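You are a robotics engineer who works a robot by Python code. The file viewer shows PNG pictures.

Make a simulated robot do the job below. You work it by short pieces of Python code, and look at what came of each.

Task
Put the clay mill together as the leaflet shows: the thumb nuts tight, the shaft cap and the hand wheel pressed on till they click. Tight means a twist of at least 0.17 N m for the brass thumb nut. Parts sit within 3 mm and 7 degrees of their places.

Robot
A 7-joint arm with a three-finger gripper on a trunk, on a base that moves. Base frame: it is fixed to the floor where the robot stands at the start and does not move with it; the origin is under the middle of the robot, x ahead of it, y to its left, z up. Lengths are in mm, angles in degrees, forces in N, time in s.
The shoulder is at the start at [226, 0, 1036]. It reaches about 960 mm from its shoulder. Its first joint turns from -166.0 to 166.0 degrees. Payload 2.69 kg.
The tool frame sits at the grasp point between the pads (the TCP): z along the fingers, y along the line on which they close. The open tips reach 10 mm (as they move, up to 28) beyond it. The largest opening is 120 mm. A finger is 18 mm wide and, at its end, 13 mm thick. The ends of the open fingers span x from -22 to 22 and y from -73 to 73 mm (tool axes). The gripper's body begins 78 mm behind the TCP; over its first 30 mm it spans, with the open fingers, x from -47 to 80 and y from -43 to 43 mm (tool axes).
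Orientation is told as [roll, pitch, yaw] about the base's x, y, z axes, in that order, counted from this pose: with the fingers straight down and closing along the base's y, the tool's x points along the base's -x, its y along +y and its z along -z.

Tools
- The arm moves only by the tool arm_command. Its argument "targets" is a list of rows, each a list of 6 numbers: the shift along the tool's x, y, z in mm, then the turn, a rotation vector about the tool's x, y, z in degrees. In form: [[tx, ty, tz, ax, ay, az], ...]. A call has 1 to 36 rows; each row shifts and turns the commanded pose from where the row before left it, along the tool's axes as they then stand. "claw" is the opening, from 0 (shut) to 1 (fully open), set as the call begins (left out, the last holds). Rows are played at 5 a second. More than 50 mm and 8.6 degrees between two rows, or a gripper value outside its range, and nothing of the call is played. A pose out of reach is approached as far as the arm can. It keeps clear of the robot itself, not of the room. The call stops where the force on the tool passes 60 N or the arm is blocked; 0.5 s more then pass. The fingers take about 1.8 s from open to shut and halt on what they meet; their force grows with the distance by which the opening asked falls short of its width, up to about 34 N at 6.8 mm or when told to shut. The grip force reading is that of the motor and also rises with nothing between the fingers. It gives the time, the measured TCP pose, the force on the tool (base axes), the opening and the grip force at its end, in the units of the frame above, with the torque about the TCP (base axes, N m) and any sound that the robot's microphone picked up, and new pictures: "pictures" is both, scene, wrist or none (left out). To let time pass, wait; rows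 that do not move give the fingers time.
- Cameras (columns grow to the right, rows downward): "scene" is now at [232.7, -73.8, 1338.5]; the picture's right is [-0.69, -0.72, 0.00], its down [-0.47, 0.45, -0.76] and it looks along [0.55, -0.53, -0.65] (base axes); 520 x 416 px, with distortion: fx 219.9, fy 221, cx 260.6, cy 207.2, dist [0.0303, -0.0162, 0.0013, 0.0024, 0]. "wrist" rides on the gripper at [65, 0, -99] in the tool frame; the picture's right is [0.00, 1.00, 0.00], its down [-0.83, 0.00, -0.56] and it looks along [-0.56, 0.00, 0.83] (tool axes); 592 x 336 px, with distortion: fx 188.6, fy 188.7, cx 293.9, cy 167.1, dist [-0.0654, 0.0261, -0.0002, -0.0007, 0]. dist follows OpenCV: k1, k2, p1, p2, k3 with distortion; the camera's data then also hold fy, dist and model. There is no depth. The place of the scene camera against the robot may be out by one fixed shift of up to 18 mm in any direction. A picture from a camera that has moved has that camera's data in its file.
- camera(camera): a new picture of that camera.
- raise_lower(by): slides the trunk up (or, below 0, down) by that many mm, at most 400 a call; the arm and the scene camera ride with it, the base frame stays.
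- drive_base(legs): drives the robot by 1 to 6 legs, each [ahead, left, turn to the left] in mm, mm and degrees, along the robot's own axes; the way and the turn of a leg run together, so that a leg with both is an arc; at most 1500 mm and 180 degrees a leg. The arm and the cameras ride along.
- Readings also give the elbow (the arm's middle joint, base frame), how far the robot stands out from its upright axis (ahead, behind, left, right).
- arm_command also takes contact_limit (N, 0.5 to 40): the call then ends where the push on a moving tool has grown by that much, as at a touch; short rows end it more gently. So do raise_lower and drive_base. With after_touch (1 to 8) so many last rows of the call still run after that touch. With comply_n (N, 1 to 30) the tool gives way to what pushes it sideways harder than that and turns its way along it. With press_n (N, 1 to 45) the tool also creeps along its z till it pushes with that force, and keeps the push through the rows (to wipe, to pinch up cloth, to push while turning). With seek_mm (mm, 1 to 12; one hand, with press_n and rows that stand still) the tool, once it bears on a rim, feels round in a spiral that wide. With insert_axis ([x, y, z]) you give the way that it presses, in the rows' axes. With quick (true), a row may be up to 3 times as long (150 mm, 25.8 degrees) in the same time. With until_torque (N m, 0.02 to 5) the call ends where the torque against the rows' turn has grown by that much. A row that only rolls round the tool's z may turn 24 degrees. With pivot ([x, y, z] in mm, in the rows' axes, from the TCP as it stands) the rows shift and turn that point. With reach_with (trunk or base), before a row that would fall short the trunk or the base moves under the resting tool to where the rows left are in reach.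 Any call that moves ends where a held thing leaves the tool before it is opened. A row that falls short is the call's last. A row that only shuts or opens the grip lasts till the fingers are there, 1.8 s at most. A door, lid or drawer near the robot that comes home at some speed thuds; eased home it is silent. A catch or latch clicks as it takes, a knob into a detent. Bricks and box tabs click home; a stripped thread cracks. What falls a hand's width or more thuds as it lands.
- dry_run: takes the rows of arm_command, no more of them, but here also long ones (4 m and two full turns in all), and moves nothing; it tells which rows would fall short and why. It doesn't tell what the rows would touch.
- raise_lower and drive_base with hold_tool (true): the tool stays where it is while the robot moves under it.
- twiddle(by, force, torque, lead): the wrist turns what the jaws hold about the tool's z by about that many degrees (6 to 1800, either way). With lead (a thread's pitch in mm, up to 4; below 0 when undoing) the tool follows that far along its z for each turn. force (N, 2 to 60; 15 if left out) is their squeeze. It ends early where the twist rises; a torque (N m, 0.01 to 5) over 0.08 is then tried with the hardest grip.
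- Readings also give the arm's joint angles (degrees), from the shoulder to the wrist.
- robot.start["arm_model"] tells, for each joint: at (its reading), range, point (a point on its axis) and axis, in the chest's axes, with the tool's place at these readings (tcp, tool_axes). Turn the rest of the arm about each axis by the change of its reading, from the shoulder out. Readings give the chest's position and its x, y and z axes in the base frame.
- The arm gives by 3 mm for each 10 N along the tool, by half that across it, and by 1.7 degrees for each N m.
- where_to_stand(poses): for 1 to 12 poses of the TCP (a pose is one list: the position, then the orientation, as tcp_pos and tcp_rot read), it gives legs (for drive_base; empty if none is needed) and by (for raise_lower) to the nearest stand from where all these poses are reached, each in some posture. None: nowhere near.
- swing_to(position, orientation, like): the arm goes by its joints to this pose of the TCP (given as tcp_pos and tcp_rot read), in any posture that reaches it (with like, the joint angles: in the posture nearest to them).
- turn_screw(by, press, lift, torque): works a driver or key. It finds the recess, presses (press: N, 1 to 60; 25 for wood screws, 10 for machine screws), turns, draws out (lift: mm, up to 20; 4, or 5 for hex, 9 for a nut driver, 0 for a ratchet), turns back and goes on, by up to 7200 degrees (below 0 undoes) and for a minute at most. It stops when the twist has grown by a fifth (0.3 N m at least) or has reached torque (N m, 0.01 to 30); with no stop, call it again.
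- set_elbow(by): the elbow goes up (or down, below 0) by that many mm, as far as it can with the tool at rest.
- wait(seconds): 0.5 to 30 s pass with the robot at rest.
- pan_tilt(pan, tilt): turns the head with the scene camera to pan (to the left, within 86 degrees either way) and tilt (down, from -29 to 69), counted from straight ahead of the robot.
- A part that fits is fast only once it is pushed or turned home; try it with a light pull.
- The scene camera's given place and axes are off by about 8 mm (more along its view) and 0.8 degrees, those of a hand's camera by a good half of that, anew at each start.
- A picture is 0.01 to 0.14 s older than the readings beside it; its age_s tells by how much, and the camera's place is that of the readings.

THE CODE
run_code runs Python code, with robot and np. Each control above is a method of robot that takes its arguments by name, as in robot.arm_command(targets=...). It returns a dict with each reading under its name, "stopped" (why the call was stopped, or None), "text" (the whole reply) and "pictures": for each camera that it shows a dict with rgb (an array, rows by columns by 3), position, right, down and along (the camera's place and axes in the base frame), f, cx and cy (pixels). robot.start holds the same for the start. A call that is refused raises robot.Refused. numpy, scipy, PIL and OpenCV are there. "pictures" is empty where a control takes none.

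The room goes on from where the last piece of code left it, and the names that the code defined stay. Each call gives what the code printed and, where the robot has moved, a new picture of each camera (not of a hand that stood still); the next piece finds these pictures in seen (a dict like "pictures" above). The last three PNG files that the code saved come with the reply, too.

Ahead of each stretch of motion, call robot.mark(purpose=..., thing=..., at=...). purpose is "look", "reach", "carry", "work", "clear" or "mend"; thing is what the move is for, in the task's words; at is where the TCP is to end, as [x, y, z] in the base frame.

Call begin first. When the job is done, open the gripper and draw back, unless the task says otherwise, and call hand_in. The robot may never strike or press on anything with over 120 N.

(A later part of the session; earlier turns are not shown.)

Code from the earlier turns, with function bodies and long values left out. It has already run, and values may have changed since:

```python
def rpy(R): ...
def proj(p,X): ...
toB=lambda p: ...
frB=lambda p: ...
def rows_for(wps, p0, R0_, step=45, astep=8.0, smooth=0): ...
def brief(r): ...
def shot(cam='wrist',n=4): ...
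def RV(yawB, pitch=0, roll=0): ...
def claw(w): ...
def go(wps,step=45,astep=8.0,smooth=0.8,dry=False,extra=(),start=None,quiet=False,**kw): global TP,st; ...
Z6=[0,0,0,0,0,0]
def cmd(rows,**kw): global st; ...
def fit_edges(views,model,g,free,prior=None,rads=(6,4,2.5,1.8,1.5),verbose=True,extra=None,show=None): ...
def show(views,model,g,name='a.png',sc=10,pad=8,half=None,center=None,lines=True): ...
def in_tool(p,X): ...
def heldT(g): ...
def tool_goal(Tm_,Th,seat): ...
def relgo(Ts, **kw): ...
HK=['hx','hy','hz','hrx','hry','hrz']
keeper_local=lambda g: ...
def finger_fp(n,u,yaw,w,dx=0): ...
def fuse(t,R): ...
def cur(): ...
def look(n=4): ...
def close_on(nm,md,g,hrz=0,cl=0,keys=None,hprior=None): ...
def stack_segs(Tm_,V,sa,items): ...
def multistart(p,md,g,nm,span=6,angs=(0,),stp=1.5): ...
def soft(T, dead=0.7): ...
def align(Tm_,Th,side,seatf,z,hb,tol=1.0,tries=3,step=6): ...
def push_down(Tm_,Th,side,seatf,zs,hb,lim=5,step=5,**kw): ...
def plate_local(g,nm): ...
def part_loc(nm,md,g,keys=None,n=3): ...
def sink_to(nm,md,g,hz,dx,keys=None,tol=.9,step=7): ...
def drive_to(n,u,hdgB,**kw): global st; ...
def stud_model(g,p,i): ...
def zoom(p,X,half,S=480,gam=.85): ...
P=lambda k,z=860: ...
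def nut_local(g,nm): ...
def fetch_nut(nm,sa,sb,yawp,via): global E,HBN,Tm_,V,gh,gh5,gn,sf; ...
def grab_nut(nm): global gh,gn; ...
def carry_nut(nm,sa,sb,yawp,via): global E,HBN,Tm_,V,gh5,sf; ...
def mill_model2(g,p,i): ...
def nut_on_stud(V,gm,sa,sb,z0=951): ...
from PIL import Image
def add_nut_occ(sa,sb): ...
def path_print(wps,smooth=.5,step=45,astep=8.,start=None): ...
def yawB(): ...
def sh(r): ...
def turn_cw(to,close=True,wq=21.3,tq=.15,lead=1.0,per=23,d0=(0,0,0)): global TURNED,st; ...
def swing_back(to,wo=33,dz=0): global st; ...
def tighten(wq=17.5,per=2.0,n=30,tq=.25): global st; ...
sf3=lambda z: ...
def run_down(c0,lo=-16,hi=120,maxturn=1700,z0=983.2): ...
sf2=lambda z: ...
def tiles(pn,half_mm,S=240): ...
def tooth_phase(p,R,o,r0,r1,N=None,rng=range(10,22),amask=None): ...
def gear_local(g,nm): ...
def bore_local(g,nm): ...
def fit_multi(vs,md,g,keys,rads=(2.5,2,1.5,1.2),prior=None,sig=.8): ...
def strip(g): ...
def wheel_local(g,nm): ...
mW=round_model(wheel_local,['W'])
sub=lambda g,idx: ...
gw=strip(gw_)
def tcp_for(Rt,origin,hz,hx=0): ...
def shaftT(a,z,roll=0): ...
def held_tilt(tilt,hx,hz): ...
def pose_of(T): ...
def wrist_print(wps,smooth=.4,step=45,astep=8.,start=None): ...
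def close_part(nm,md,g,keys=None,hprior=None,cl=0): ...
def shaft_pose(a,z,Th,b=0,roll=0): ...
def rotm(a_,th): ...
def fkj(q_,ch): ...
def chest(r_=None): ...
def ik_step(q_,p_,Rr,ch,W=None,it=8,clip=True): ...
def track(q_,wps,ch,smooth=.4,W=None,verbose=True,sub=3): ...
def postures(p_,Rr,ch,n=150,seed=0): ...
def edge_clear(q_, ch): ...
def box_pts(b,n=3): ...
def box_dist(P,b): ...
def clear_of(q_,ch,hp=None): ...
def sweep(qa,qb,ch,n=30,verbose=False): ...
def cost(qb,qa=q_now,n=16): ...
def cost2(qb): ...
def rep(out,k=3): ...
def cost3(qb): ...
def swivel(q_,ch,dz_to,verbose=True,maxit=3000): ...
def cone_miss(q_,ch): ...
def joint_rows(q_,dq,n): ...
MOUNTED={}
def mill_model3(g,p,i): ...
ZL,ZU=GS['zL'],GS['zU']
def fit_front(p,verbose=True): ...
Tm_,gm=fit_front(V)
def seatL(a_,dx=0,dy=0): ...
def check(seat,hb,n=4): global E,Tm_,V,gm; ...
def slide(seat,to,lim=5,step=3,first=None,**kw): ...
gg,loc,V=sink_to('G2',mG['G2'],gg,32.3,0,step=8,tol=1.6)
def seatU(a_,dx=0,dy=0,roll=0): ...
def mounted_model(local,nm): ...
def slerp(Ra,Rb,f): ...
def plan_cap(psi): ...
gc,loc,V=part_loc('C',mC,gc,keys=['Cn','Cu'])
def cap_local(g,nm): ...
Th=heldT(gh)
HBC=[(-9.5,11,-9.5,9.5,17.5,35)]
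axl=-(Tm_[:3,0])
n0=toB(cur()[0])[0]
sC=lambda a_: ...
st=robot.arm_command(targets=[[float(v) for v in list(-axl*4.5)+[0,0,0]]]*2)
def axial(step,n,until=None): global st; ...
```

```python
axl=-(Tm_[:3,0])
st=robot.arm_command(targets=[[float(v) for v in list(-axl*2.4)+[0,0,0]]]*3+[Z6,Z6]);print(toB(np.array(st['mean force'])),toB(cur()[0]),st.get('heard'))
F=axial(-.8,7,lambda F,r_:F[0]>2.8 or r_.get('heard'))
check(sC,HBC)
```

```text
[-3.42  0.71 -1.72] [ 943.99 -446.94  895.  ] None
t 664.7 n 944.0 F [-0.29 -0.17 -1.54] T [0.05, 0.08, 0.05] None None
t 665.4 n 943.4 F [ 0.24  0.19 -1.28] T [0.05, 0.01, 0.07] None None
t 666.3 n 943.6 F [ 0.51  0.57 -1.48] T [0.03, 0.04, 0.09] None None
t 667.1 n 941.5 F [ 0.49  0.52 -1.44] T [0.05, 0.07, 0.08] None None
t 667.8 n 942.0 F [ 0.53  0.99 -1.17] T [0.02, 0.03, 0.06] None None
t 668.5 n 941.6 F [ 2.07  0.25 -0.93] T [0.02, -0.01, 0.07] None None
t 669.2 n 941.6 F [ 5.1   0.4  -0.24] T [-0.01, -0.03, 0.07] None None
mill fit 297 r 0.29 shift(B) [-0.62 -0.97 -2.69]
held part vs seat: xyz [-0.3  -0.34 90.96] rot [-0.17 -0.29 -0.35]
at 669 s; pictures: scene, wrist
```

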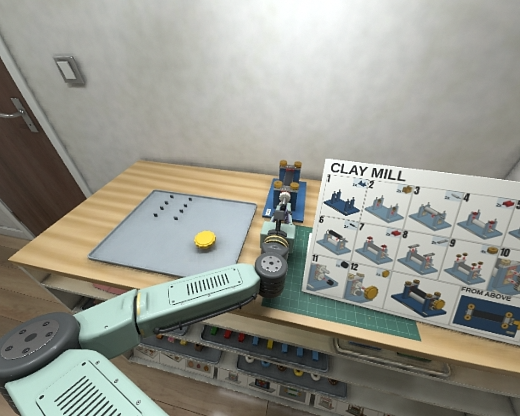

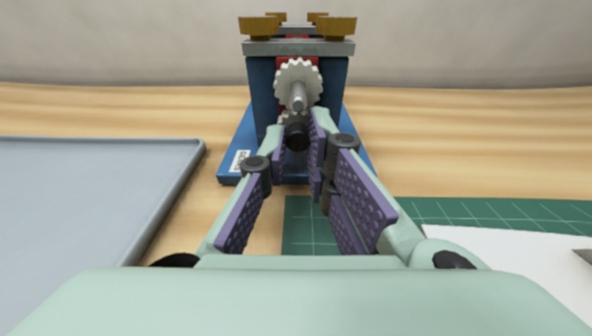

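```python
axl=-(Tm_[:3,0])
st=robot.arm_command(targets=[[float(v) for v in list(axl*2.1)+[0,0,0]]]*2+[Z6,Z6]);print(toB(np.array(st['mean force'])),toB(cur()[0]),st.get('heard'))
check(sC,HBC)
a=show([V],mill_model3,gm,'a.png',half=70,center=(297,100))
```

```text
[-0.5   1.27 -1.5 ] [ 944.39 -448.47  896.08] None
mill fit 283 r 0.31 shift(B) [-1.28 -0.1  -2.26]
held part vs seat: xyz [ 0.36 -0.34 88.84] rot [-0.22 -0.15 -0.36]
at 670 s; pictures: scene, wrist, a.png
```

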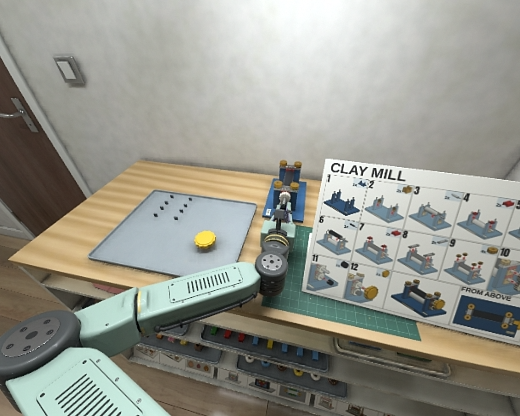

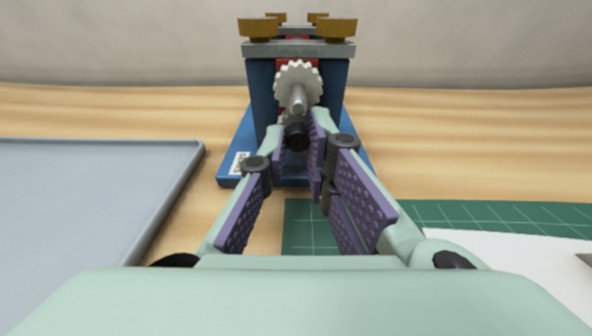

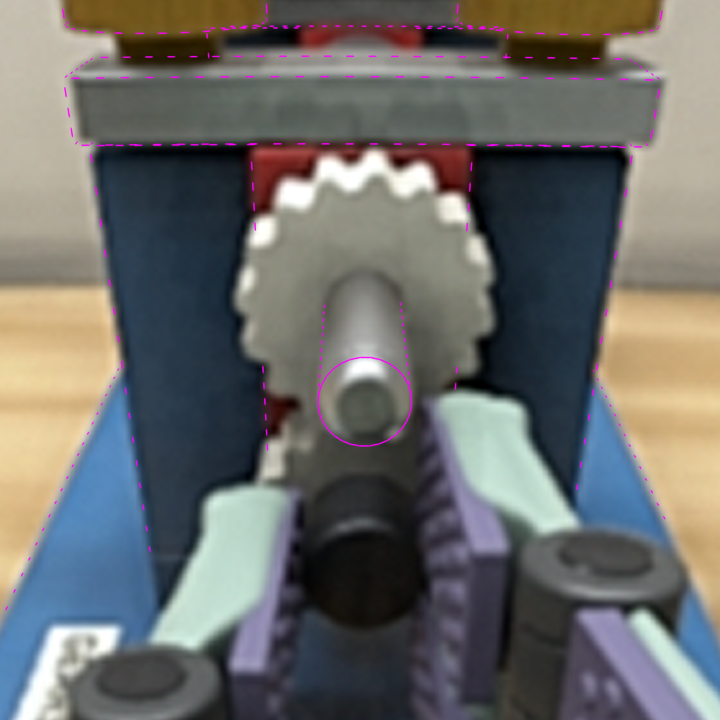

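```python
q_now=np.array(st['joint angles']);ch=chest();t0,R_=cur()
oW=frB([gw['Wn'],gw['Wu'],854.]);ThW=heldT(held_tilt(0,0,37.5))
def plan_wheel(psi):
    RW=RV(psi);pW=tcp_for(RW,oW,37.5)
    Wa=[(t0+frB([-22,0,4]),R_),(t0+frB([-38,0,72]),R_),(frB([890,-360,1000.]),slerp(R_,RW,.25)),(pW+frB([8,-8,75]),slerp(R_,RW,.88)),(pW+[0,0,36],RW)]
    pe,Re=shaft_pose(131,ZU+6,ThW,b=-2)
    Wb=[(pW+[0,0,50],RW),(frB([888,-330,1000.]),slerp(RW,Re,.7)),(shaft_pose(134,ZU+55,ThW,b=-55)[0],slerp(RW,Re,.97)),(pe,Re)]
    return RW,pW,Wa,Wb
for psi in (222.7,252.7,282.7):
    RW,pW,Wa,Wb=plan_wheel(psi)
    o1=track(q_now,Wa+[(pW,RW)],ch,verbose=False,smooth=.35);o2=track(o1[-1][0],Wb+[shaft_pose(88,ZU,ThW)],ch,verbose=False,smooth=.35)
    cl=[clear_of(q_,ch) for q_,_ in o1+o2]
    print(psi,len(o1)//3,len(o2)//3,'max err %.1f %.1f'%(max(e for _,e in o1),max(e for _,e in o2)),'max q4',round(max(q_[3] for q_,_ in o1+o2),1),'min|q6|',round(min(abs(q_[5]) for q_,_ in o1+o2)),'leaflet',round(min(c['leaflet'] for c in cl)));rep(o1[-1:],2);rep(o2[-1:],2)
```

```text
222.7 14 15 max err 0.0 0.0 max q4 143.6 min|q6| 49 leaflet 21
[ -85  103   86  103 -104  -91  119] tcp [ 809. -254.  892.] elbow [ 457. -173. 1115.] err 0.0 {'bench': 4, 'tray': 0, 'wheel': 0}
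[-87  61 100 135  15 -50 108] tcp [ 940. -448.  923.] elbow [ 444. -209.  852.] err 0.0 {'bench': 8, 'tray': 28, 'mill': 38, 'mill top': 0, 'leaflet': 21}
252.7 16 17 max err 0.0 0.0 max q4 143.7 min|q6| 50 leaflet 21
[ -85  102   86  103 -103  -92   89] tcp [ 809. -254.  892.] elbow [ 458. -172. 1109.] err 0.0 {'bench': 4, 'tray': 0, 'wheel': 0}
[-84  72 104 135  19 -53  94] tcp [ 940. -448.  923.] elbow [ 460. -183.  914.] err 0.0 {'bench': 14, 'tray': 32, 'mill': 38, 'mill top': 0, 'leaflet': 21}
282.7 18 19 max err 0.0 0.0 max q4 143.9 min|q6| 52 leaflet 21
[ -84   94   79  103  -96 -100   57] tcp [ 809. -254.  892.] elbow [ 465. -166. 1062.] err 0.0 {'bench': 4, 'tray': 0, 'wheel': 0}
[-82  80 106 135  21 -56  86] tcp [ 940. -448.  923.] elbow [ 473. -174.  957.] err 0.0 {'bench': 14, 'tray': 37, 'mill': 38, 'mill top': 0, 'leaflet': 21}
at 670 s; pictures: none, as the robot has not moved
```

```python
RW,pW,Wa,Wb=plan_wheel(282.7)
o1=track(q_now,Wa,ch,verbose=False,smooth=.35);rep(o1,5)
assert go(Wa,dry=True,smooth=.35)
robot.mark(purpose="clear",thing="shaft cap",at=[float(v) for v in Wa[1][0]])
st=robot.arm_command(targets=[Z6],claw=claw(29));print(st.get('heard'))
robot.mark(purpose="reach",thing="hand wheel",at=[float(v) for v in pW])
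p_,Rr=cur();rows=rows_for(Wa,p_,Rr,45,8,.35);print(np.round(rows[:3],1))
st=robot.arm_command(targets=rows[:6]);brief(st)
assert not st['stopped']
st=robot.arm_command(targets=rows[6:],claw=claw(70));brief(st)
MOUNTED['Lc']=(88,102.8,8.8)
V=look(4);gw=multistart(V,mW,gw,'W',span=6)
print(gw['Wn'],gw['Wu'],gw['Wa'],gw['_r'],in_tool(V,frB([gw['Wn'],gw['Wu'],854])),rpy(V['R']))
V33=V
a=show([V],mW,gw,'a.png',half=70)
S=shot('scene',4);Image.fromarray(S['rgb']).crop((245,150,335,240)).resize((720,720),Image.BICUBIC).save('b.png')
```

```text
[-85  90 100 143   2 -58  88] tcp [ 910. -448.  953.] elbow [ 459. -163. 1023.] err 0.0 {'mill top': 0, 'leaflet': 23}
[-87  94  91 144 -14 -63  86] tcp [ 901. -417.  979.] elbow [ 446. -162. 1057.] err 0.0 {'mill top': 10, 'leaflet': 30}
[-88  97  84 142 -31 -67  84] tcp [ 894. -380.  993.] elbow [ 435. -163. 1082.] err 0.0 {'mill top': 22, 'leaflet': 41}
[-89 100  79 138 -45 -72  81] tcp [ 884. -352.  997.] elbow [ 433. -166. 1098.] err 0.0 {'mill top': 43}
[-88 101  76 135 -56 -79  77] tcp [ 872. -336.  992.] elbow [ 439. -168. 1106.] err 0.0 {}
[-87 101  73 130 -66 -84  74] tcp [ 860. -319.  986.] elbow [ 445. -170. 1111.] err 0.0 {}
[-86 101  72 124 -76 -89  70] tcp [ 847. -303.  980.] elbow [ 450. -171. 1112.] err 0.0 {}
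[-85 101  72 118 -84 -94  67] tcp [ 835. -287.  975.] elbow [ 454. -171. 1110.] err 0.0 {}
[-84 100  72 111 -91 -98  64] tcp [ 823. -270.  969.] elbow [ 458. -171. 1107.] err 0.0 {'wheel': 42}
[ -84   98   74  105  -97 -101   60] tcp [ 813. -259.  948.] elbow [ 464. -170. 1094.] err 0.0 {'tray': 44, 'wheel': 24}
[ -83   97   76  101  -99 -102   58] tcp [ 809. -254.  928.] elbow [ 468. -168. 1081.] err 0.0 {'bench': 40, 'tray': 26, 'wheel': 6}
18 rows every row is in reach
None
[[ 25.3  -0.1 -30.2  -0.1   0.    0.3]
 [ 39.5  -2.8 -15.2   0.2  -0.2  -0.2]
 [  9.8 -20.4  -5.7   4.5  -3.6  -5.1]]
t 672.5 B [ 890.5  -361.86  999.1 ] rot [31.4, 60.8, -150.1] F [0.1, -0.5, 0.6] T [0.0, 0.01, 0.02] w 28.9 g 0.1 stop None
   q [-88.6, 98.6, 80.5, 139.2, -39.0, -69.9, 82.9] elbowB [ 434.03 -167.72 1091.6 ] chestz 1031.6 {"joints allow a turn about the tool's z of": [30.0, -360.0], 'stops so far': 2}
t 675.4 B [ 809.56 -255.22  927.  ] rot [0.0, 0.2, -99.2] F [0.6, -0.8, 0.2] T [0.01, -0.01, 0.01] w 69.3 g 0.1 stop None
   q [-83.5, 98.9, 78.5, 101.2, -100.8, -99.6, 57.9] elbowB [ 462.05 -171.39 1098.1 ] chestz 1035.6 {"joints allow a turn about the tool's z of": [110.0, -170.0], 'stops so far': 2}
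W score 131 809.18 -254.44 -2.36
809.1763433681826 -254.44327735253594 -2.362600593214313 0.23747392924950825 [-0.95 -0.93 73.68] [  0.01   0.26 -99.15]
at 675 s; pictures: scene, wrist, a.png, b.png
```

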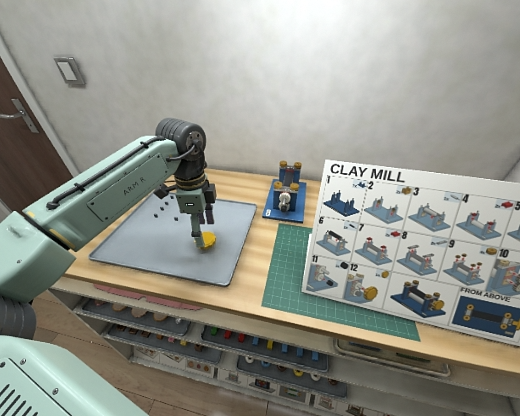

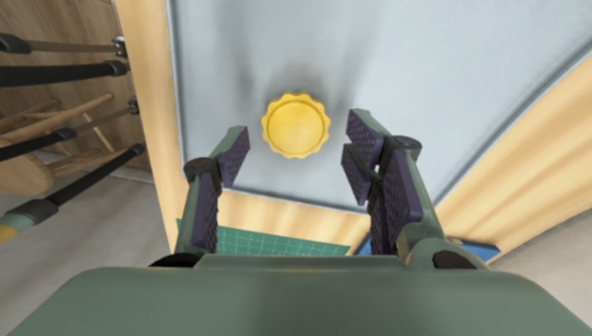

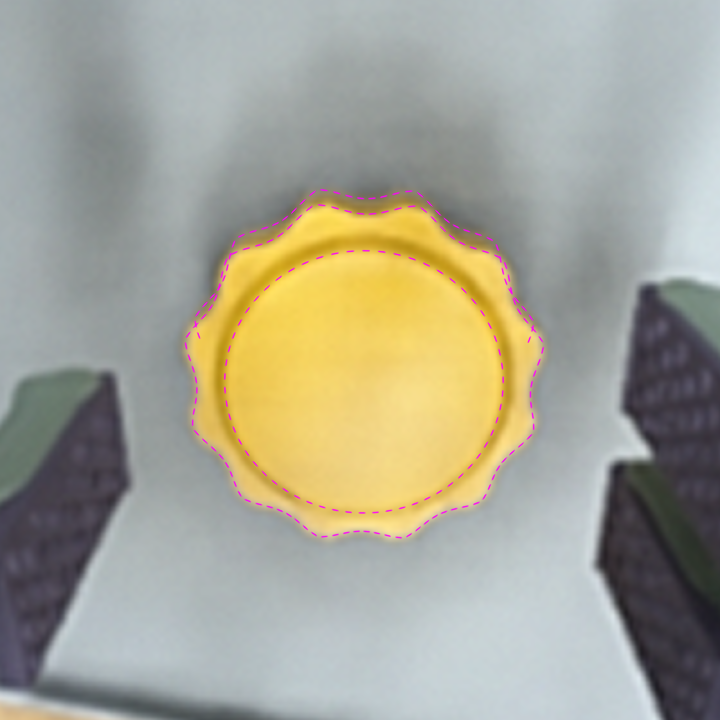

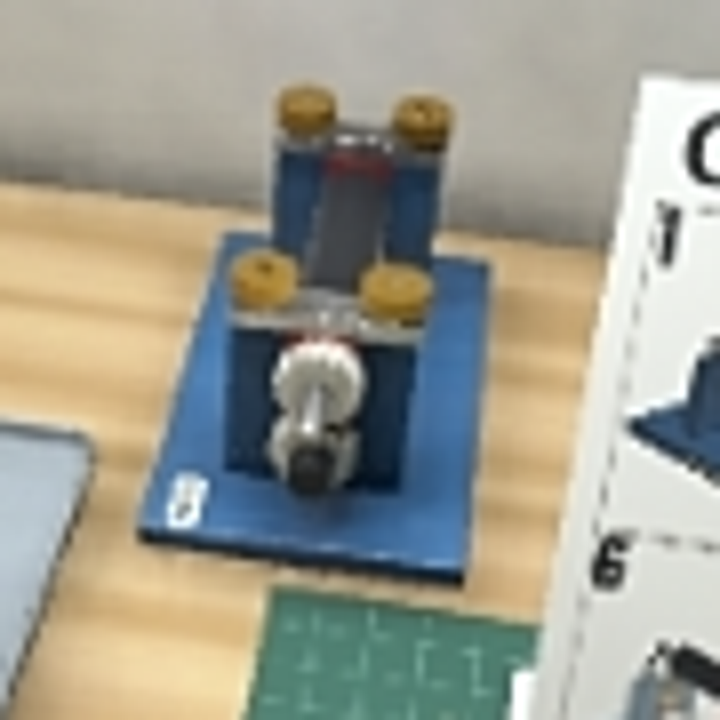

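```python
gw,loc,V=sink_to('W',mW,gw,37.5,0,step=9,tol=2.5)
if abs(loc[1])>1.1 or abs(loc[0])>2:
    cmd([[loc[0]*.6,loc[1]*.7,0,0,0,0]],contact_limit=4);gw,loc,V=part_loc('W',mW,gw)
assert abs(loc[0])<2.5 and abs(loc[1])<1.6 and gw['_r']<.45 and not st['stopped']
gw['Wa']+=90
gh,Vb=close_part('W',mW,gw,hprior=dict(hz=.4,hrx=1.,hry=1.,hrz=3.))
a=show([Vb],mW,gh,'a.png',half=70)
```

```text
part in tool [-0.94 -0.94 73.68] fit 0.26
t 677.2 B [ 808.5  -256.08  890.8 ] rot [0.1, 0.3, -99.4] F [-0.4, -0.2, 0.4] T [0.06, 0.01, 0.0] w 69.3 g 0.1 stop None
   q [-84.0, 95.6, 81.0, 103.3, -97.3, -97.5, 57.3] elbowB [ 462.58 -169.24 1075.  ] chestz 1035.5 {"joints allow a turn about the tool's z of": [110.0, -230.0], 'stops so far': 2}
part in tool [ 0.34  0.04 37.29] fit 0.27
before [ 0.34  0.04 37.29] [ -0.06   0.28 -15.07]
t 678.4 B [ 808.41 -256.11  890.9 ] rot [0.1, 0.3, -99.4] F [0.5, 0.3, -0.3] T [0.01, 0.01, -0.04] w 53.5 g 32.9 stop None
   q [-84.0, 95.6, 81.0, 103.3, -97.3, -97.5, 57.3] elbowB [ 461.6  -165.75 1074.  ] chestz 1035.5 {'mean force': [-0.3, -0.17, 0.01], "joints allow a turn about the tool's z of": [110.0, -230.0], 'stops so far': 2}
n 150 med|r| 0.15 hx=0.40(0.23) hy=0.33(0.20) hz=37.66(0.21) hrx=-0.23(0.41) hry=0.23(0.35) hrz=-14.75(0.32)
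at 678 s; pictures: scene, wrist, a.png
```

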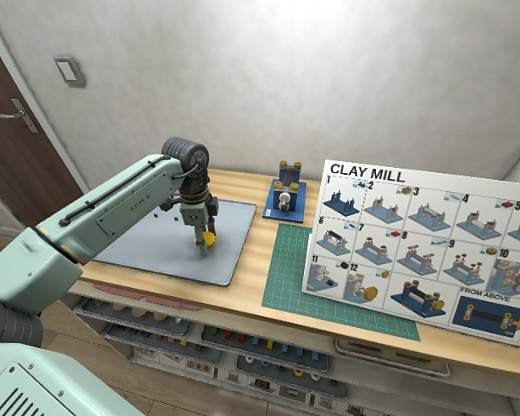

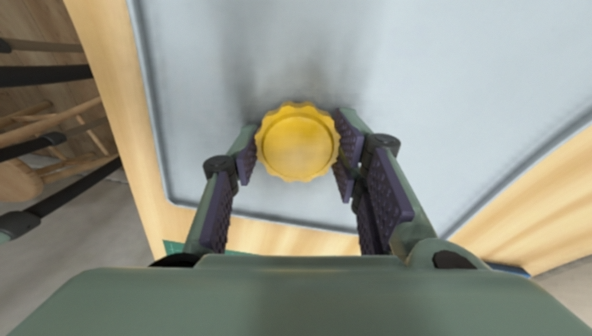

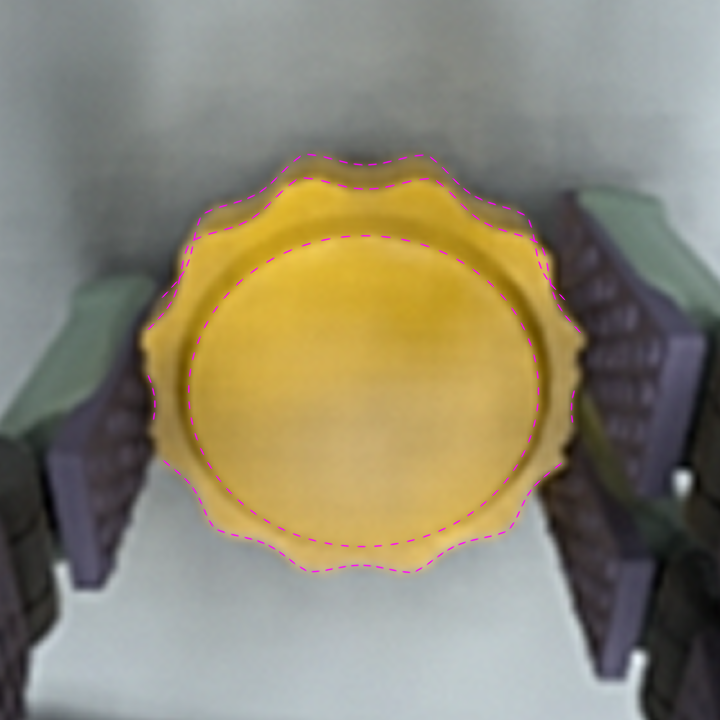

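```python
gh.update(hx=.37,hy=.2,hz=37.5,hrx=-.1,hry=.25);ghW=dict(gh);Th=heldT(dict(gh,hrz=0))
HPW=np.vstack([box_pts((-22,22,-41,41,-20,27)),box_pts((-29,29,-29,29,6,19)),box_pts((-9,9,-9,9,19,37.5)),box_pts((-23,23,-56,56,-78,-20)),box_pts((-47,35,-43,43,-140,-78),4),box_pts((45,100,-25,25,-125,-80))])
q_now=np.array(st['joint angles']);ch=chest();t0,R_=cur()
pe,Re=shaft_pose(130,ZU+5,Th,b=-3)
Wb=[(t0+[0,0,50],R_),(frB([888,-330,1000.]),slerp(R_,Re,.7)),(shaft_pose(134,ZU+55,Th,b=-55)[0],slerp(R_,Re,.97)),(pe,Re)]
o2=track(q_now,Wb,ch,verbose=False,smooth=.35);rep(o2,6)
cl=[clear_of(q_,ch,HPW) for q_,_ in o2];print({k:round(min(c[k] for c in cl[6:])) for k in cl[0]})
assert min(c['leaflet'] for c in cl)>17 and min(c['bench'] for c in cl[6:])>12 and min(c['mill top'] for c in cl)>4 and fkj(o2[-1][0],ch)[2][3][2]>940
assert go(Wb,dry=True,smooth=.35)
robot.mark(purpose="carry",thing="hand wheel",at=[float(v) for v in shaft_pose(88,ZU,Th)[0]])
go(Wb,smooth=.35)
HBW=[(2,6,19.5,30.)]
check(seatU,HBW,6);V34=V;gm34=gm
V['held']='W';g_=fit_edges([V],mW,gh,HK,prior=dict(hz=.3,hrx=.5,hry=.5,hrz=2.),rads=(1.5,1.2,1.))
a=show([V],mill_model3,gm,None,half=80,center=(297,120));b=show([V],mW,g_,None,half=55);Image.fromarray(np.hstack([a,b])).save('a.png')
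print({k:round(v) for k,v in clear_of(np.array(st['joint angles']),chest(),HPW).items()})
```

```text
[-84 100  76 105 -98 -99  60] tcp [ 816. -261.  946.] elbow [ 462. -173. 1107.] err 0.0 {'tray': 42, 'wheel': 22}
[-85 102  75 113 -89 -94  63] tcp [ 829. -274.  957.] elbow [ 455. -174. 1116.] err 0.0 {'wheel': 29}
[-86 103  75 121 -79 -88  66] tcp [ 843. -288.  967.] elbow [ 447. -174. 1122.] err 0.0 {'wheel': 38}
[-88 103  76 128 -67 -83  68] tcp [ 857. -301.  977.] elbow [ 438. -173. 1124.] err 0.0 {}
[-90 103  79 134 -53 -77  71] tcp [ 871. -314.  988.] elbow [ 427. -171. 1120.] err 0.0 {}
[-91 101  83 138 -38 -69  75] tcp [ 885. -327.  998.] elbow [ 416. -168. 1109.] err 0.0 {}
[-93  97  90 142 -18 -63  77] tcp [ 890. -353.  992.] elbow [ 408. -162. 1081.] err 0.0 {'mill top': 36}
[-94  92  98 143   3 -55  80] tcp [ 892. -383.  981.] elbow [ 400. -159. 1043.] err 0.0 {'mill top': 19}
[-89  83 108 142  22 -56  83] tcp [ 897. -435.  937.] elbow [ 429. -165.  983.] err 0.0 {'bench': 29, 'tray': 43, 'mill top': 11, 'leaflet': 37}
[-88  82 110 142  24 -57  84] tcp [ 898. -446.  927.] elbow [ 437. -168.  972.] err 0.0 {'bench': 17, 'mill top': 10, 'leaflet': 28}
{'bench': 17, 'tray': 43, 'wheel': 23, 'mill': 50, 'mill top': 9, 'leaflet': 26, 'wall': 278}
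19 rows every row is in reach
t 682.8 B [ 897.   -446.81  927.3 ] rot [145.1, 89.7, -56.3] F [-0.1, -0.2, -0.2] T [0.01, 0.03, 0.0] w 53.5 g 32.8 stop None
   q [-87.2, 82.7, 109.8, 142.2, 24.3, -57.8, 82.6] elbowB [ 439.66 -168.04  974.7 ] chestz 1033.1 {"joints allow a turn about the tool's z of": [130.0, -360.0], 'stops so far': 2}
   camTCP B [ 897.38 -446.45  927.99] err [-0.2  -0.87  0.72] rot err [-0.36  0.12 -0.16]
mill fit 217 r 0.29 shift(B) [ 0.11  0.19 -2.38]
held part vs seat: xyz [  3.31   2.46 130.09] rot [-0.03  0.04  0.24]
n 142 med|r| 0.25 hx=0.69(0.20) hy=0.46(0.18) hz=37.68(0.20) hrx=-0.04(0.35) hry=-0.67(0.30) hrz=-14.84(0.34)
{'bench': 16, 'tray': 48, 'wheel': 108, 'mill': 50, 'mill top': 9, 'leaflet': 24, 'wall': 278}
at 683 s; pictures: scene, wrist, a.png
```

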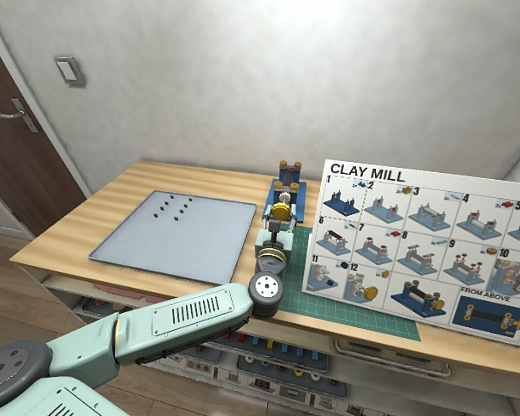

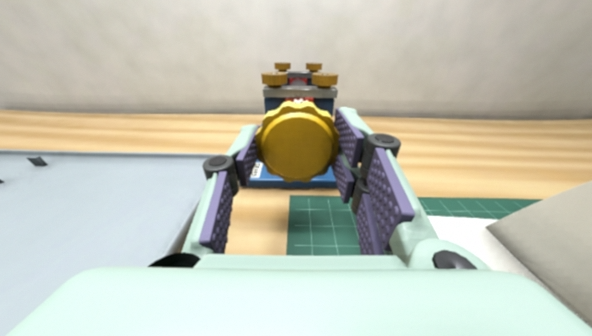

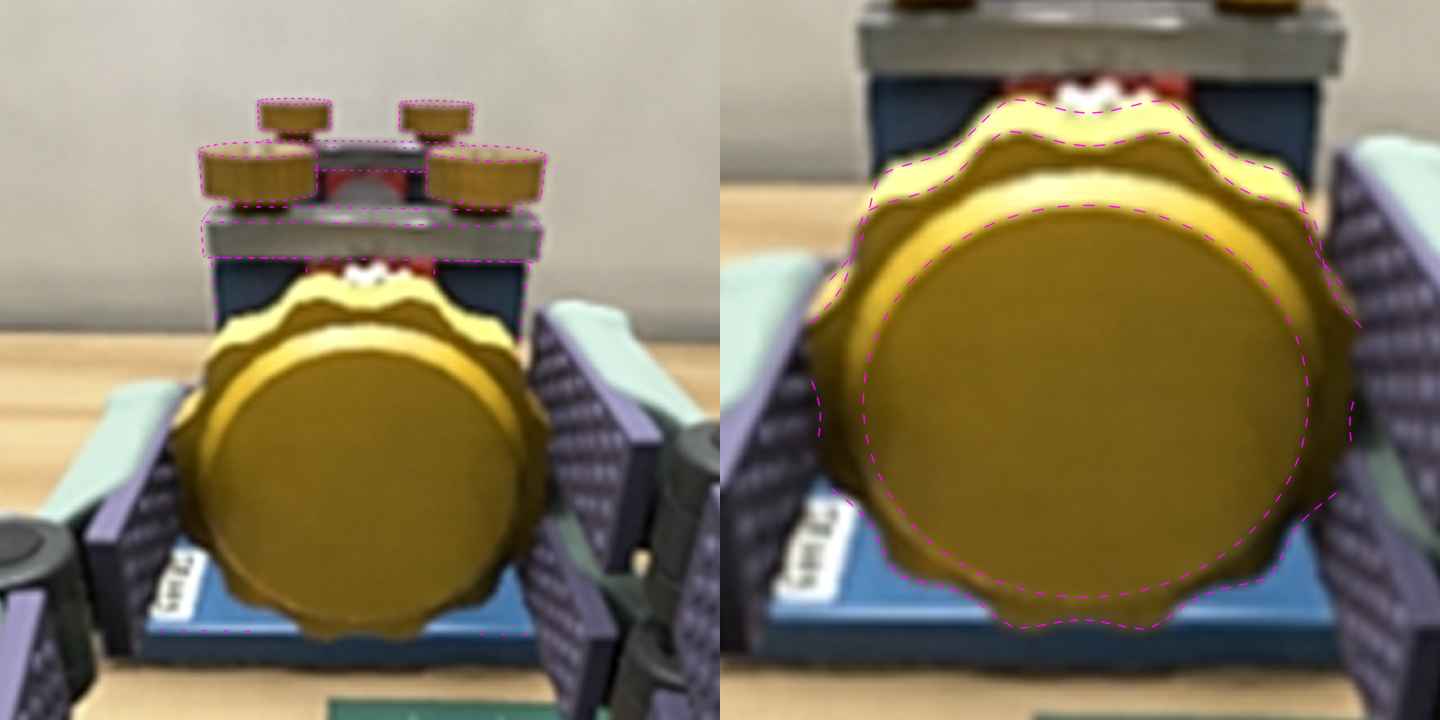

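```python
gh.update(hx=.45,hy=.3,hz=37.55,hrx=-.1,hry=0.);Th=heldT(dict(gh,hrz=0))
check(seatU,HBW)
relgo([soft(tool_goal(Tm_,Th,seatU(123)),.4)],step=4,contact_limit=4)
check(seatU,HBW)
```

```text
mill fit 217 r 0.29 shift(B) [ 0.12  0.19 -2.38]
held part vs seat: xyz [  3.4    2.36 130.04] rot [-0.03 -0.21  0.24]
t 683.6 B [ 904.82 -448.29  924.4 ] rot [-115.1, 89.7, 43.3] F [-0.5, -0.4, -1.0] T [-0.01, -0.02, 0.02] w 53.5 g 32.3 stop None
   q [-85.7, 82.5, 109.6, 140.9, 24.1, -58.0, 82.9] elbowB [ 449.32 -167.91  974.7 ] chestz 1033.0 {"joints allow a turn about the tool's z of": [130.0, -360.0], 'stops so far': 2}
   camTCP B [ 905.07 -447.52  925.57] err [0.65 1.04 0.43] rot err [ 0.19 -0.25 -0.13]
mill fit 217 r 0.32 shift(B) [ 0.26 -0.59 -2.74]
held part vs seat: xyz [  0.54   0.41 122.21] rot [-0.12 -0.08 -0.32]
at 684 s; pictures: scene, wrist
```

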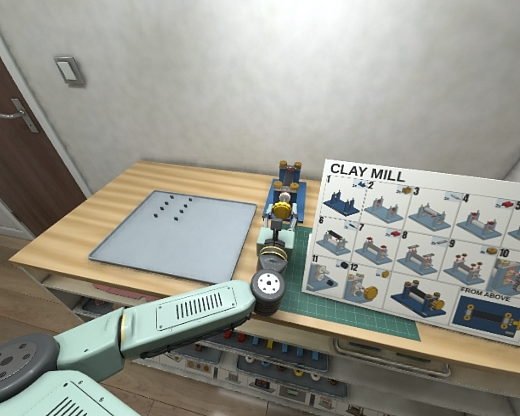

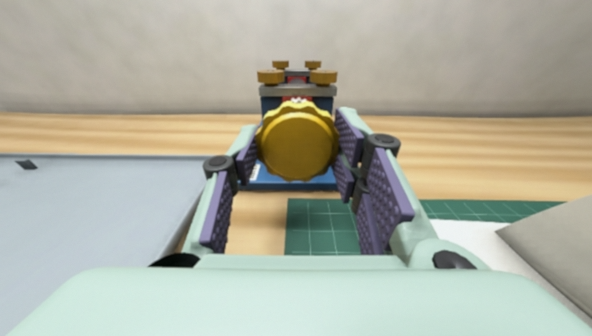

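```python
slide(seatU,85,lim=4,step=2.5,first=120.5)
check(seatU,HBW)
print({k:round(v) for k,v in clear_of(np.array(st['joint angles']),chest(),HPW).items()})
a=show([V],mill_model3,gm,'a.png',half=80,center=(297,120))
```

```text
t 687.3 B [ 939.78 -448.08  924.3 ] rot [-76.4, 90.0, 82.1] F [-1.6, 0.7, -2.2] T [-0.02, -0.02, 0.01] w 53.5 g 32.6 stop stopped in row 15: the force on the tool changed by as much as was asked; the commanded pose now lies on the row's line, as far along as the tool got
   q [-81.4, 82.3, 107.3, 135.2, 22.1, -56.3, 82.3] elbowB [ 475.45 -174.39  974.4 ] chestz 1033.1 {"joints allow a turn about the tool's z of": [130.0, -360.0], 'heard': 'snap', 'stops so far': 2, 'stopped in row 15': "the force on the tool changed by as much as was asked; the commanded pose now lies on the row's line, as far along as the tool got"}
   camTCP B [ 939.94 -446.98  925.19] err [-2.35  0.64 -0.24] rot err [ 0.02  0.1  -0.05]
mill fit 208 r 0.32 shift(B) [ 0.52 -0.34 -2.69]
held part vs seat: xyz [ 0.11  0.98 87.08] rot [-0.11  0.05 -0.01]
{'bench': 14, 'tray': 40, 'wheel': 111, 'mill': 31, 'mill top': 0, 'leaflet': 21, 'wall': 235}
at 687 s; pictures: scene, wrist, a.png
```

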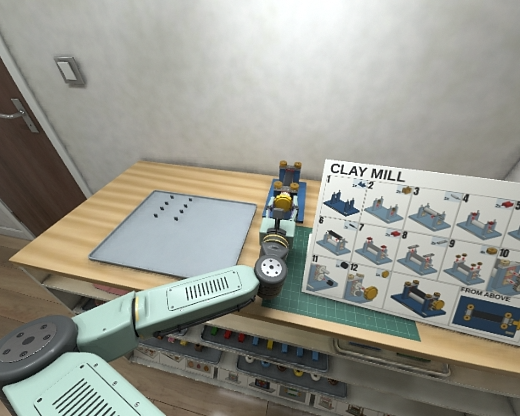

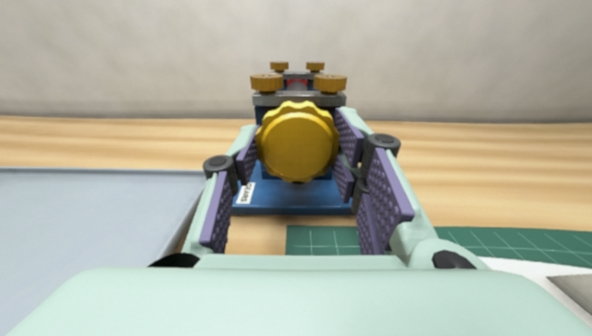

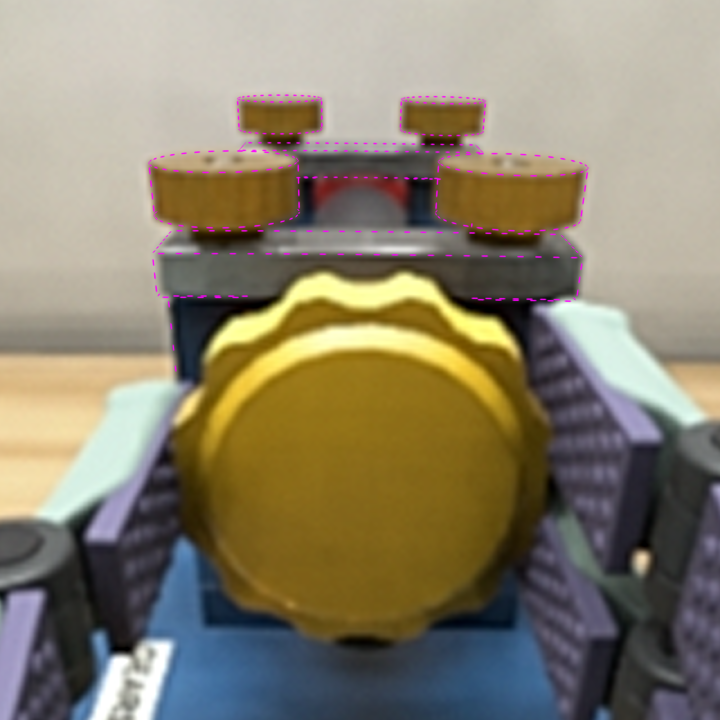

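```python
t0,R_=cur()
robot.mark(purpose="work",thing="hand wheel",at=[float(v) for v in t0])
axl=-(Tm_[:3,0])
st=robot.arm_command(targets=[[float(v) for v in list(axl*1.8)+[0,0,0]]]*3+[Z6,Z6]);F=toB(np.array(st['mean force']));print(F,toB(cur()[0]),st.get('heard'))
check(seatU,HBW)
back=-F[0]/2.6+1.8;print(back)
st=robot.arm_command(targets=[[float(v) for v in list(-axl*back/3)+[0,0,0]]]*3+[Z6,Z6]);F=toB(np.array(st['mean force']));print(F,toB(cur()[0]),st.get('heard'))
if F[0]<2.8 and not st.get('heard'): F=axial(-.7,7,lambda F,r_:F[0]>2.8 or r_.get('heard'))
check(seatU,HBW)
```

```text
[-11.41   0.5   -2.21] [ 940.35 -447.81  925.35] None
mill fit 207 r 0.31 shift(B) [ 0.15 -0.11 -2.3 ]
held part vs seat: xyz [ 0.57  0.45 87.05] rot [-0.    0.21  0.05]
6.188105962207825
[ 0.22 -0.3  -1.55] [ 939.41 -446.96  925.56] None
t 690.3 n 938.9 F [-0.04 -0.44 -1.49] T [0.03, 0.0, -0.07] None None
t 691.0 n 938.5 F [ 0.54  0.01 -1.4 ] T [-0.03, -0.05, -0.09] None None
t 691.7 n 936.7 F [ 0.44 -0.33 -2.11] T [-0.02, 0.05, -0.08] None None
t 692.4 n 936.4 F [ 1.93  0.24 -1.06] T [0.02, -0.02, -0.06] None None
t 693.1 n 936.4 F [ 5.97 -0.82 -2.45] T [0.0, -0.01, -0.09] None None
mill fit 201 r 0.31 shift(B) [ 0.92 -0.55 -2.46]
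held part vs seat: xyz [ 0.42  1.13 90.21] rot [0.13 0.17 0.  ]
at 693 s; pictures: scene, wrist
```

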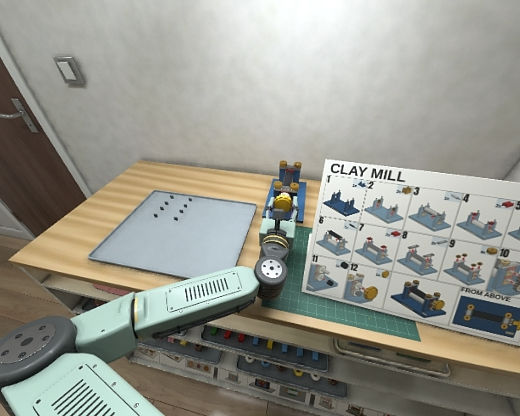

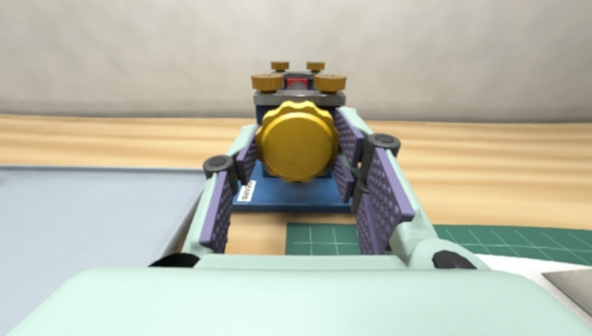

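```python
axl=-(Tm_[:3,0])
st=robot.arm_command(targets=[[float(v) for v in list(axl*2.3)+[0,0,0]]]*2+[Z6]);print(toB(np.array(st['contact_force'])),toB(cur()[0]),st.get('heard'))
check(seatU,HBW)
q_now=np.array(st['joint angles']);ch=chest();t0,R_=cur()
Wc=[(t0+frB([-28,0,3]),R_),(t0+frB([-42,0,65]),R_),(frB([890,-310,1020.]),RV(180,72))]
o1=track(q_now,Wc,ch,verbose=False,smooth=.3);rep(o1,4)
cl=[clear_of(q_,ch,HPW[np.r_[0:27,81:len(HPW)]]) for q_,_ in o1];print({k:round(min(c[k] for c in cl)) for k in cl[0]})
print(go(Wc,dry=True,smooth=.3,step=30))
```

```text
[-0.63 -0.58 -2.  ] [ 939.49 -447.45  924.75] None
mill fit 212 r 0.31 shift(B) [ 0.13  0.26 -1.73]
held part vs seat: xyz [ 0.56  1.24 87.92] rot [ 0.08  0.16 -0.03]
[-86  86 104 143  17 -58  83] tcp [ 905. -447.  958.] elbow [ 449. -165. 1002.] err 0.0 {'mill top': 3, 'leaflet': 25}
[-92  95  96 144   4 -52  83] tcp [ 896. -420.  996.] elbow [ 415. -161. 1059.] err 0.0 {'mill top': 20}
[-100  105   92  140  -10  -38   83] tcp [ 893. -365. 1008.] elbow [ 365. -172. 1125.] err 0.0 {'mill top': 35}
[-106  107   86  133  -37  -27  106] tcp [ 890. -310. 1020.] elbow [ 332. -180. 1139.] err 0.0 {}
[-106  107   86  133  -37  -27  106] tcp [ 890. -310. 1020.] elbow [ 332. -180. 1139.] err 0.0 {}
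{'bench': 17, 'tray': 48, 'wheel': 98, 'mill': 41, 'mill top': 0, 'leaflet': 21, 'wall': 260}
8 rows every row is in reach
True
at 694 s; pictures: scene, wrist
```

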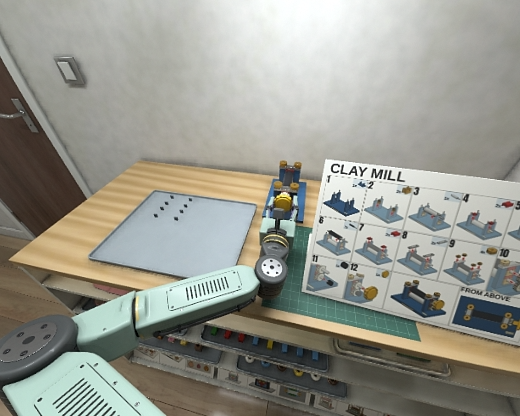

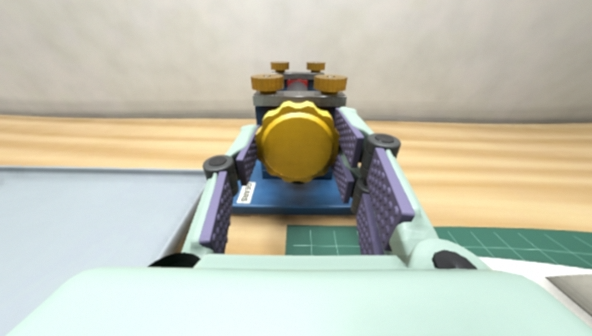

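```python
Wc=[(t0+frB([-28,0,3]),R_),(t0+frB([-40,0,68]),R_),(frB([955,-290,1020.]),RV(180,58))]
o1=track(q_now,Wc,ch,verbose=False,smooth=.3);rep(o1,4)
cl=[clear_of(q_,ch,HPW[np.r_[0:27,81:len(HPW)]]) for q_,_ in o1];print({k:round(min(c[k] for c in cl[5:])) for k in cl[0]},[round(c['mill top']) for c in cl])
assert min(c['leaflet'] for c in cl)>17 and min(c['mill top'] for c in cl[6:])>8 and max(e for _,e in o1)<1 and min(abs(q_[5]) for q_,_ in o1)>15
assert go(Wc,dry=True,smooth=.3,step=30)
robot.mark(purpose="clear",thing="hand wheel",at=[float(v) for v in Wc[-1][0]])
st=robot.arm_command(targets=[Z6],claw=claw(68));print(st['width'],st.get('heard'))
go(Wc,smooth=.3,step=30)
V=look(8);V35=V
c_=proj(V,frB([1020,-448,910.]));print(c_)
Image.fromarray(V['rgb']).crop((int(c_[0])-90,max(0,int(c_[1])-100),int(c_[0])+90,max(0,int(c_[1])-100)+180)).resize((1080,1080),Image.BICUBIC).save('a.png')
S=shot('scene',8);Image.fromarray(S['rgb']).crop((245,150,335,240)).resize((720,720),Image.BICUBIC).save('b.png')
```

```text
[-86  87 104 143  16 -58  83] tcp [ 905. -447.  962.] elbow [ 450. -165. 1005.] err 0.0 {'mill top': 3, 'leaflet': 24}
[-90  97  95 142  -1 -52  84] tcp [ 909. -421.  997.] elbow [ 427. -163. 1072.] err 0.0 {'mill top': 14}
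[-94 107  90 134 -23 -38  91] tcp [ 927. -368. 1006.] elbow [ 403. -175. 1138.] err 0.0 {'mill top': 18}
[-94 107  85 122 -59 -35 124] tcp [ 946. -316. 1015.] elbow [ 403. -176. 1141.] err 0.0 {}
[-92 107  83 115 -75 -38 139] tcp [ 955. -290. 1020.] elbow [ 412. -177. 1142.] err 0.0 {}
{'bench': 82, 'tray': 89, 'wheel': 105, 'mill': 108, 'mill top': 14, 'leaflet': 27, 'wall': 223} [0, 5, 9, 12, 14, 17, 17, 15, 14, 14, 15, 16, 21, 31, 43, 55, 68, 81]
9 rows every row is in reach
67.8 None
t 697.8 B [ 954.21 -290.5  1020.  ] rot [-0.4, 58.1, 157.8] F [0.6, -0.2, 0.8] T [0.02, -0.03, 0.01] w 67.8 g 0.1 stop None
   q [-91.1, 100.6, 79.6, 115.6, -71.6, -44.2, 141.2] elbowB [ 420.27 -166.49 1108.1 ] chestz 1033.4 {"joints allow a turn about the tool's z of": [30.0, -360.0], 'stops so far': 2}
   camTCP B [ 954.87 -289.57 1020.57] err [-0.13  0.43  0.57] rot err [-0.   -0.16  0.12]
[415.14 152.48]
at 698 s; pictures: scene, wrist, a.png, b.png
```

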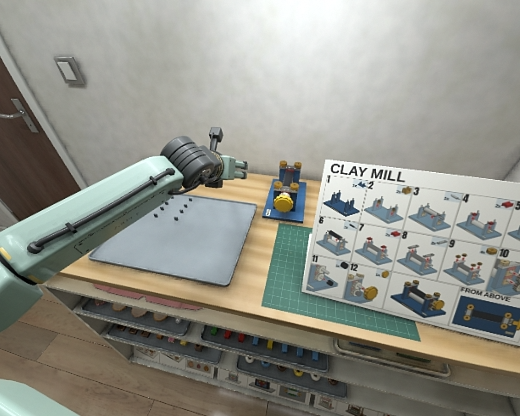

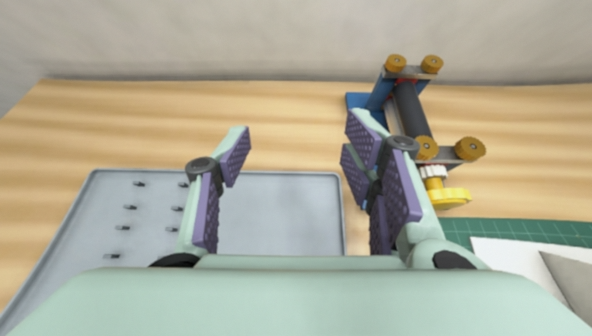

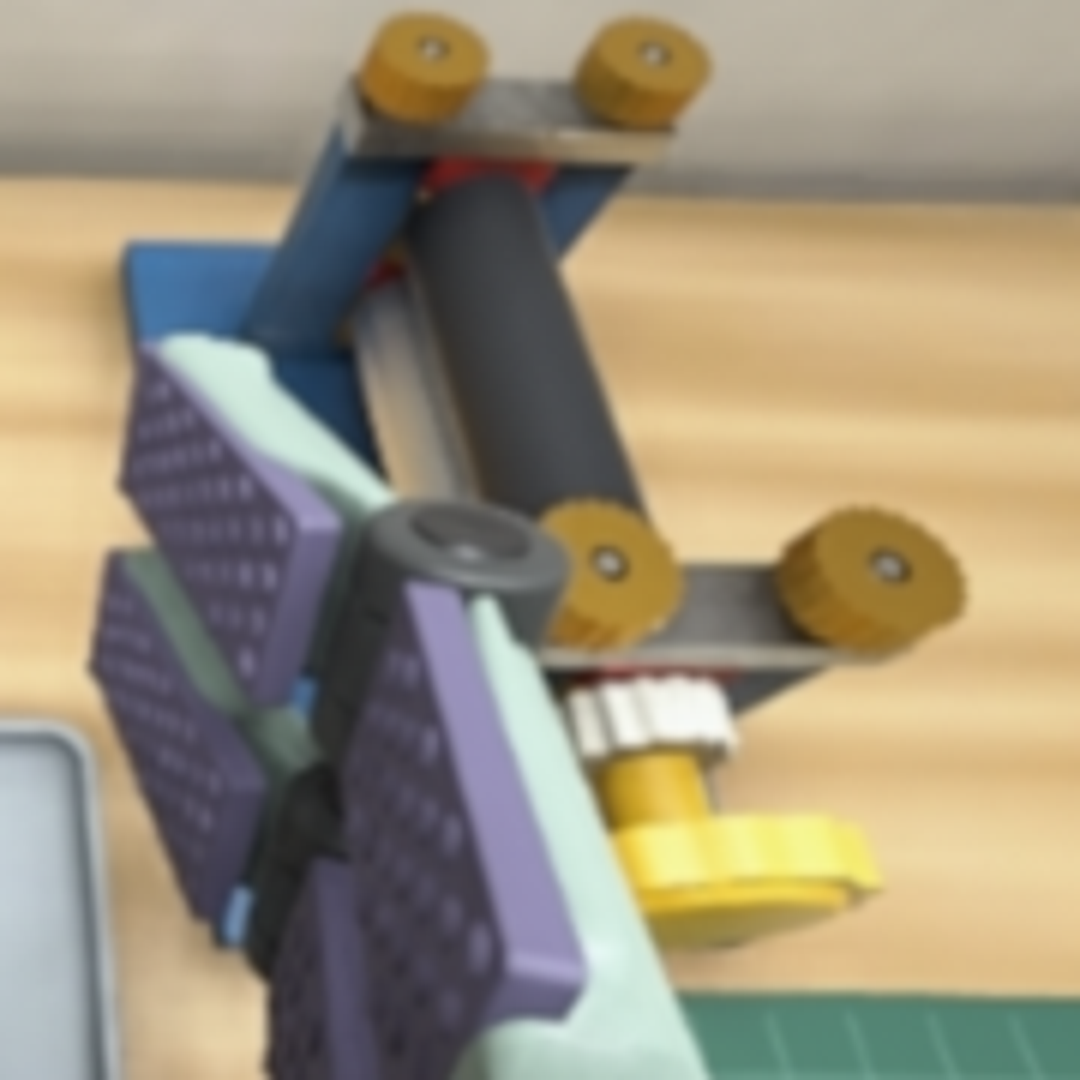

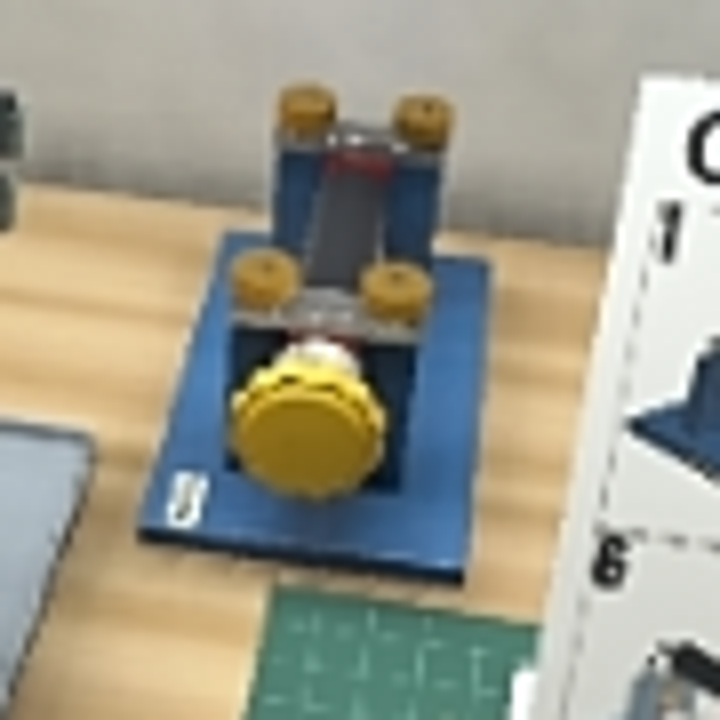

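```python
V['hb']=[];MOUNTED['Uw']=(106,117,29.);Tm_,gm=fit_front(V)
gU=dict(gm,**{k:gg[k] for k in ('gR','gr','gw0','gw1','gH','gb')},pa_=76.,pz_=ZU,py_=0.,pr_=-11.)
V['hb']=[];mUG=mounted_model(lambda g,nm:([(2,0,g['gH'],16.2,0,40,40)],[(2,0,g['gH'],15.5),(2,12,31,8.8),(2,30.5,41,27.)]),'U')
gU=fit_edges([V],mUG,gU,['pa_'],rads=(2.5,2,1.5))
gWm=dict(gm,**{k:gw[k] for k in ('wR','wd','wz0','wz1','wH','wr','wh')},pa_=88.,pz_=ZU,py_=0.,pr_=-15.);mWm=mounted_model(wheel_local,'W')
gWm=fit_edges([V],mWm,gWm,['pa_','pr_'],rads=(2.5,2,1.5))
Image.fromarray(np.hstack([show([V],mUG,gU,None,half=35,center=(438,185)),show([V],mWm,gWm,None,half=35,center=(438,185))])).save('a.png')
```

```text
mill fit 224 r 0.28 shift(B) [-0.14 -0.35 -1.84]
Traceback (most recent call last):
  File "code214", line 4, in <module>
    gU=fit_edges([V],mUG,gU,['pa_'],rads=(2.5,2,1.5))
  File "code35", line 37, in fit_edges
    r1,r2=res(x);r0=np.r_[r1,r2];J=np.array([(np.concatenate(res(x+np.eye(len(x))[k]*1e-2))-r0)/1e-2 for k in range(len(x))]).T
          ~~~^^^
  File "code35", line 34, in res
    return np.concatenate(o),np.concatenate(o2)
           ~~~~~~~~~~~~~~^^^
ValueError: need at least one array to concatenate
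at 698 s; pictures: none, as the robot has not moved
```

```python
def open_model(md):
    def model(g,p,i):
        q,X_,T_,B=md(g,p,i);uv=np.atleast_2d(proj(q,X_));m=uv[:,0]>404+(uv[:,1]-150)*.47+4
        return q,X_[m] if '_mask' not in g else X_[g['_mask']],T_[m] if '_mask' not in g else T_[g['_mask']],B[10:]
    return model
def with_mask(md,g):
    q,X_,T_,B=md(g,V,0);uv=np.atleast_2d(proj(q,X_));return dict(g,_mask=uv[:,0]>404+(uv[:,1]-150)*.47+5)
gU=fit_edges([V],open_model(mUG),with_mask(mUG,gU),['pa_'],rads=(2.5,2,1.5))
gWm=dict(gm,**{k:gw[k] for k in ('wR','wd','wz0','wz1','wH','wr','wh')},pa_=88.,pz_=ZU,py_=0.,pr_=-15.);mWm=mounted_model(wheel_local,'W')
gWm=fit_edges([V],open_model(mWm),with_mask(mWm,gWm),['pa_'],rads=(2.5,2,1.5))
Image.fromarray(np.hstack([show([V],open_model(mUG),gU,None,half=35,center=(442,185)),show([V],open_model(mWm),gWm,None,half=35,center=(442,185))])).save('a.png')
```

```text
n 32 med|r| 0.55 pa_=77.18(0.19)
n 99 med|r| 0.46 pa_=88.92(0.09)
at 698 s; pictures: a.png
```

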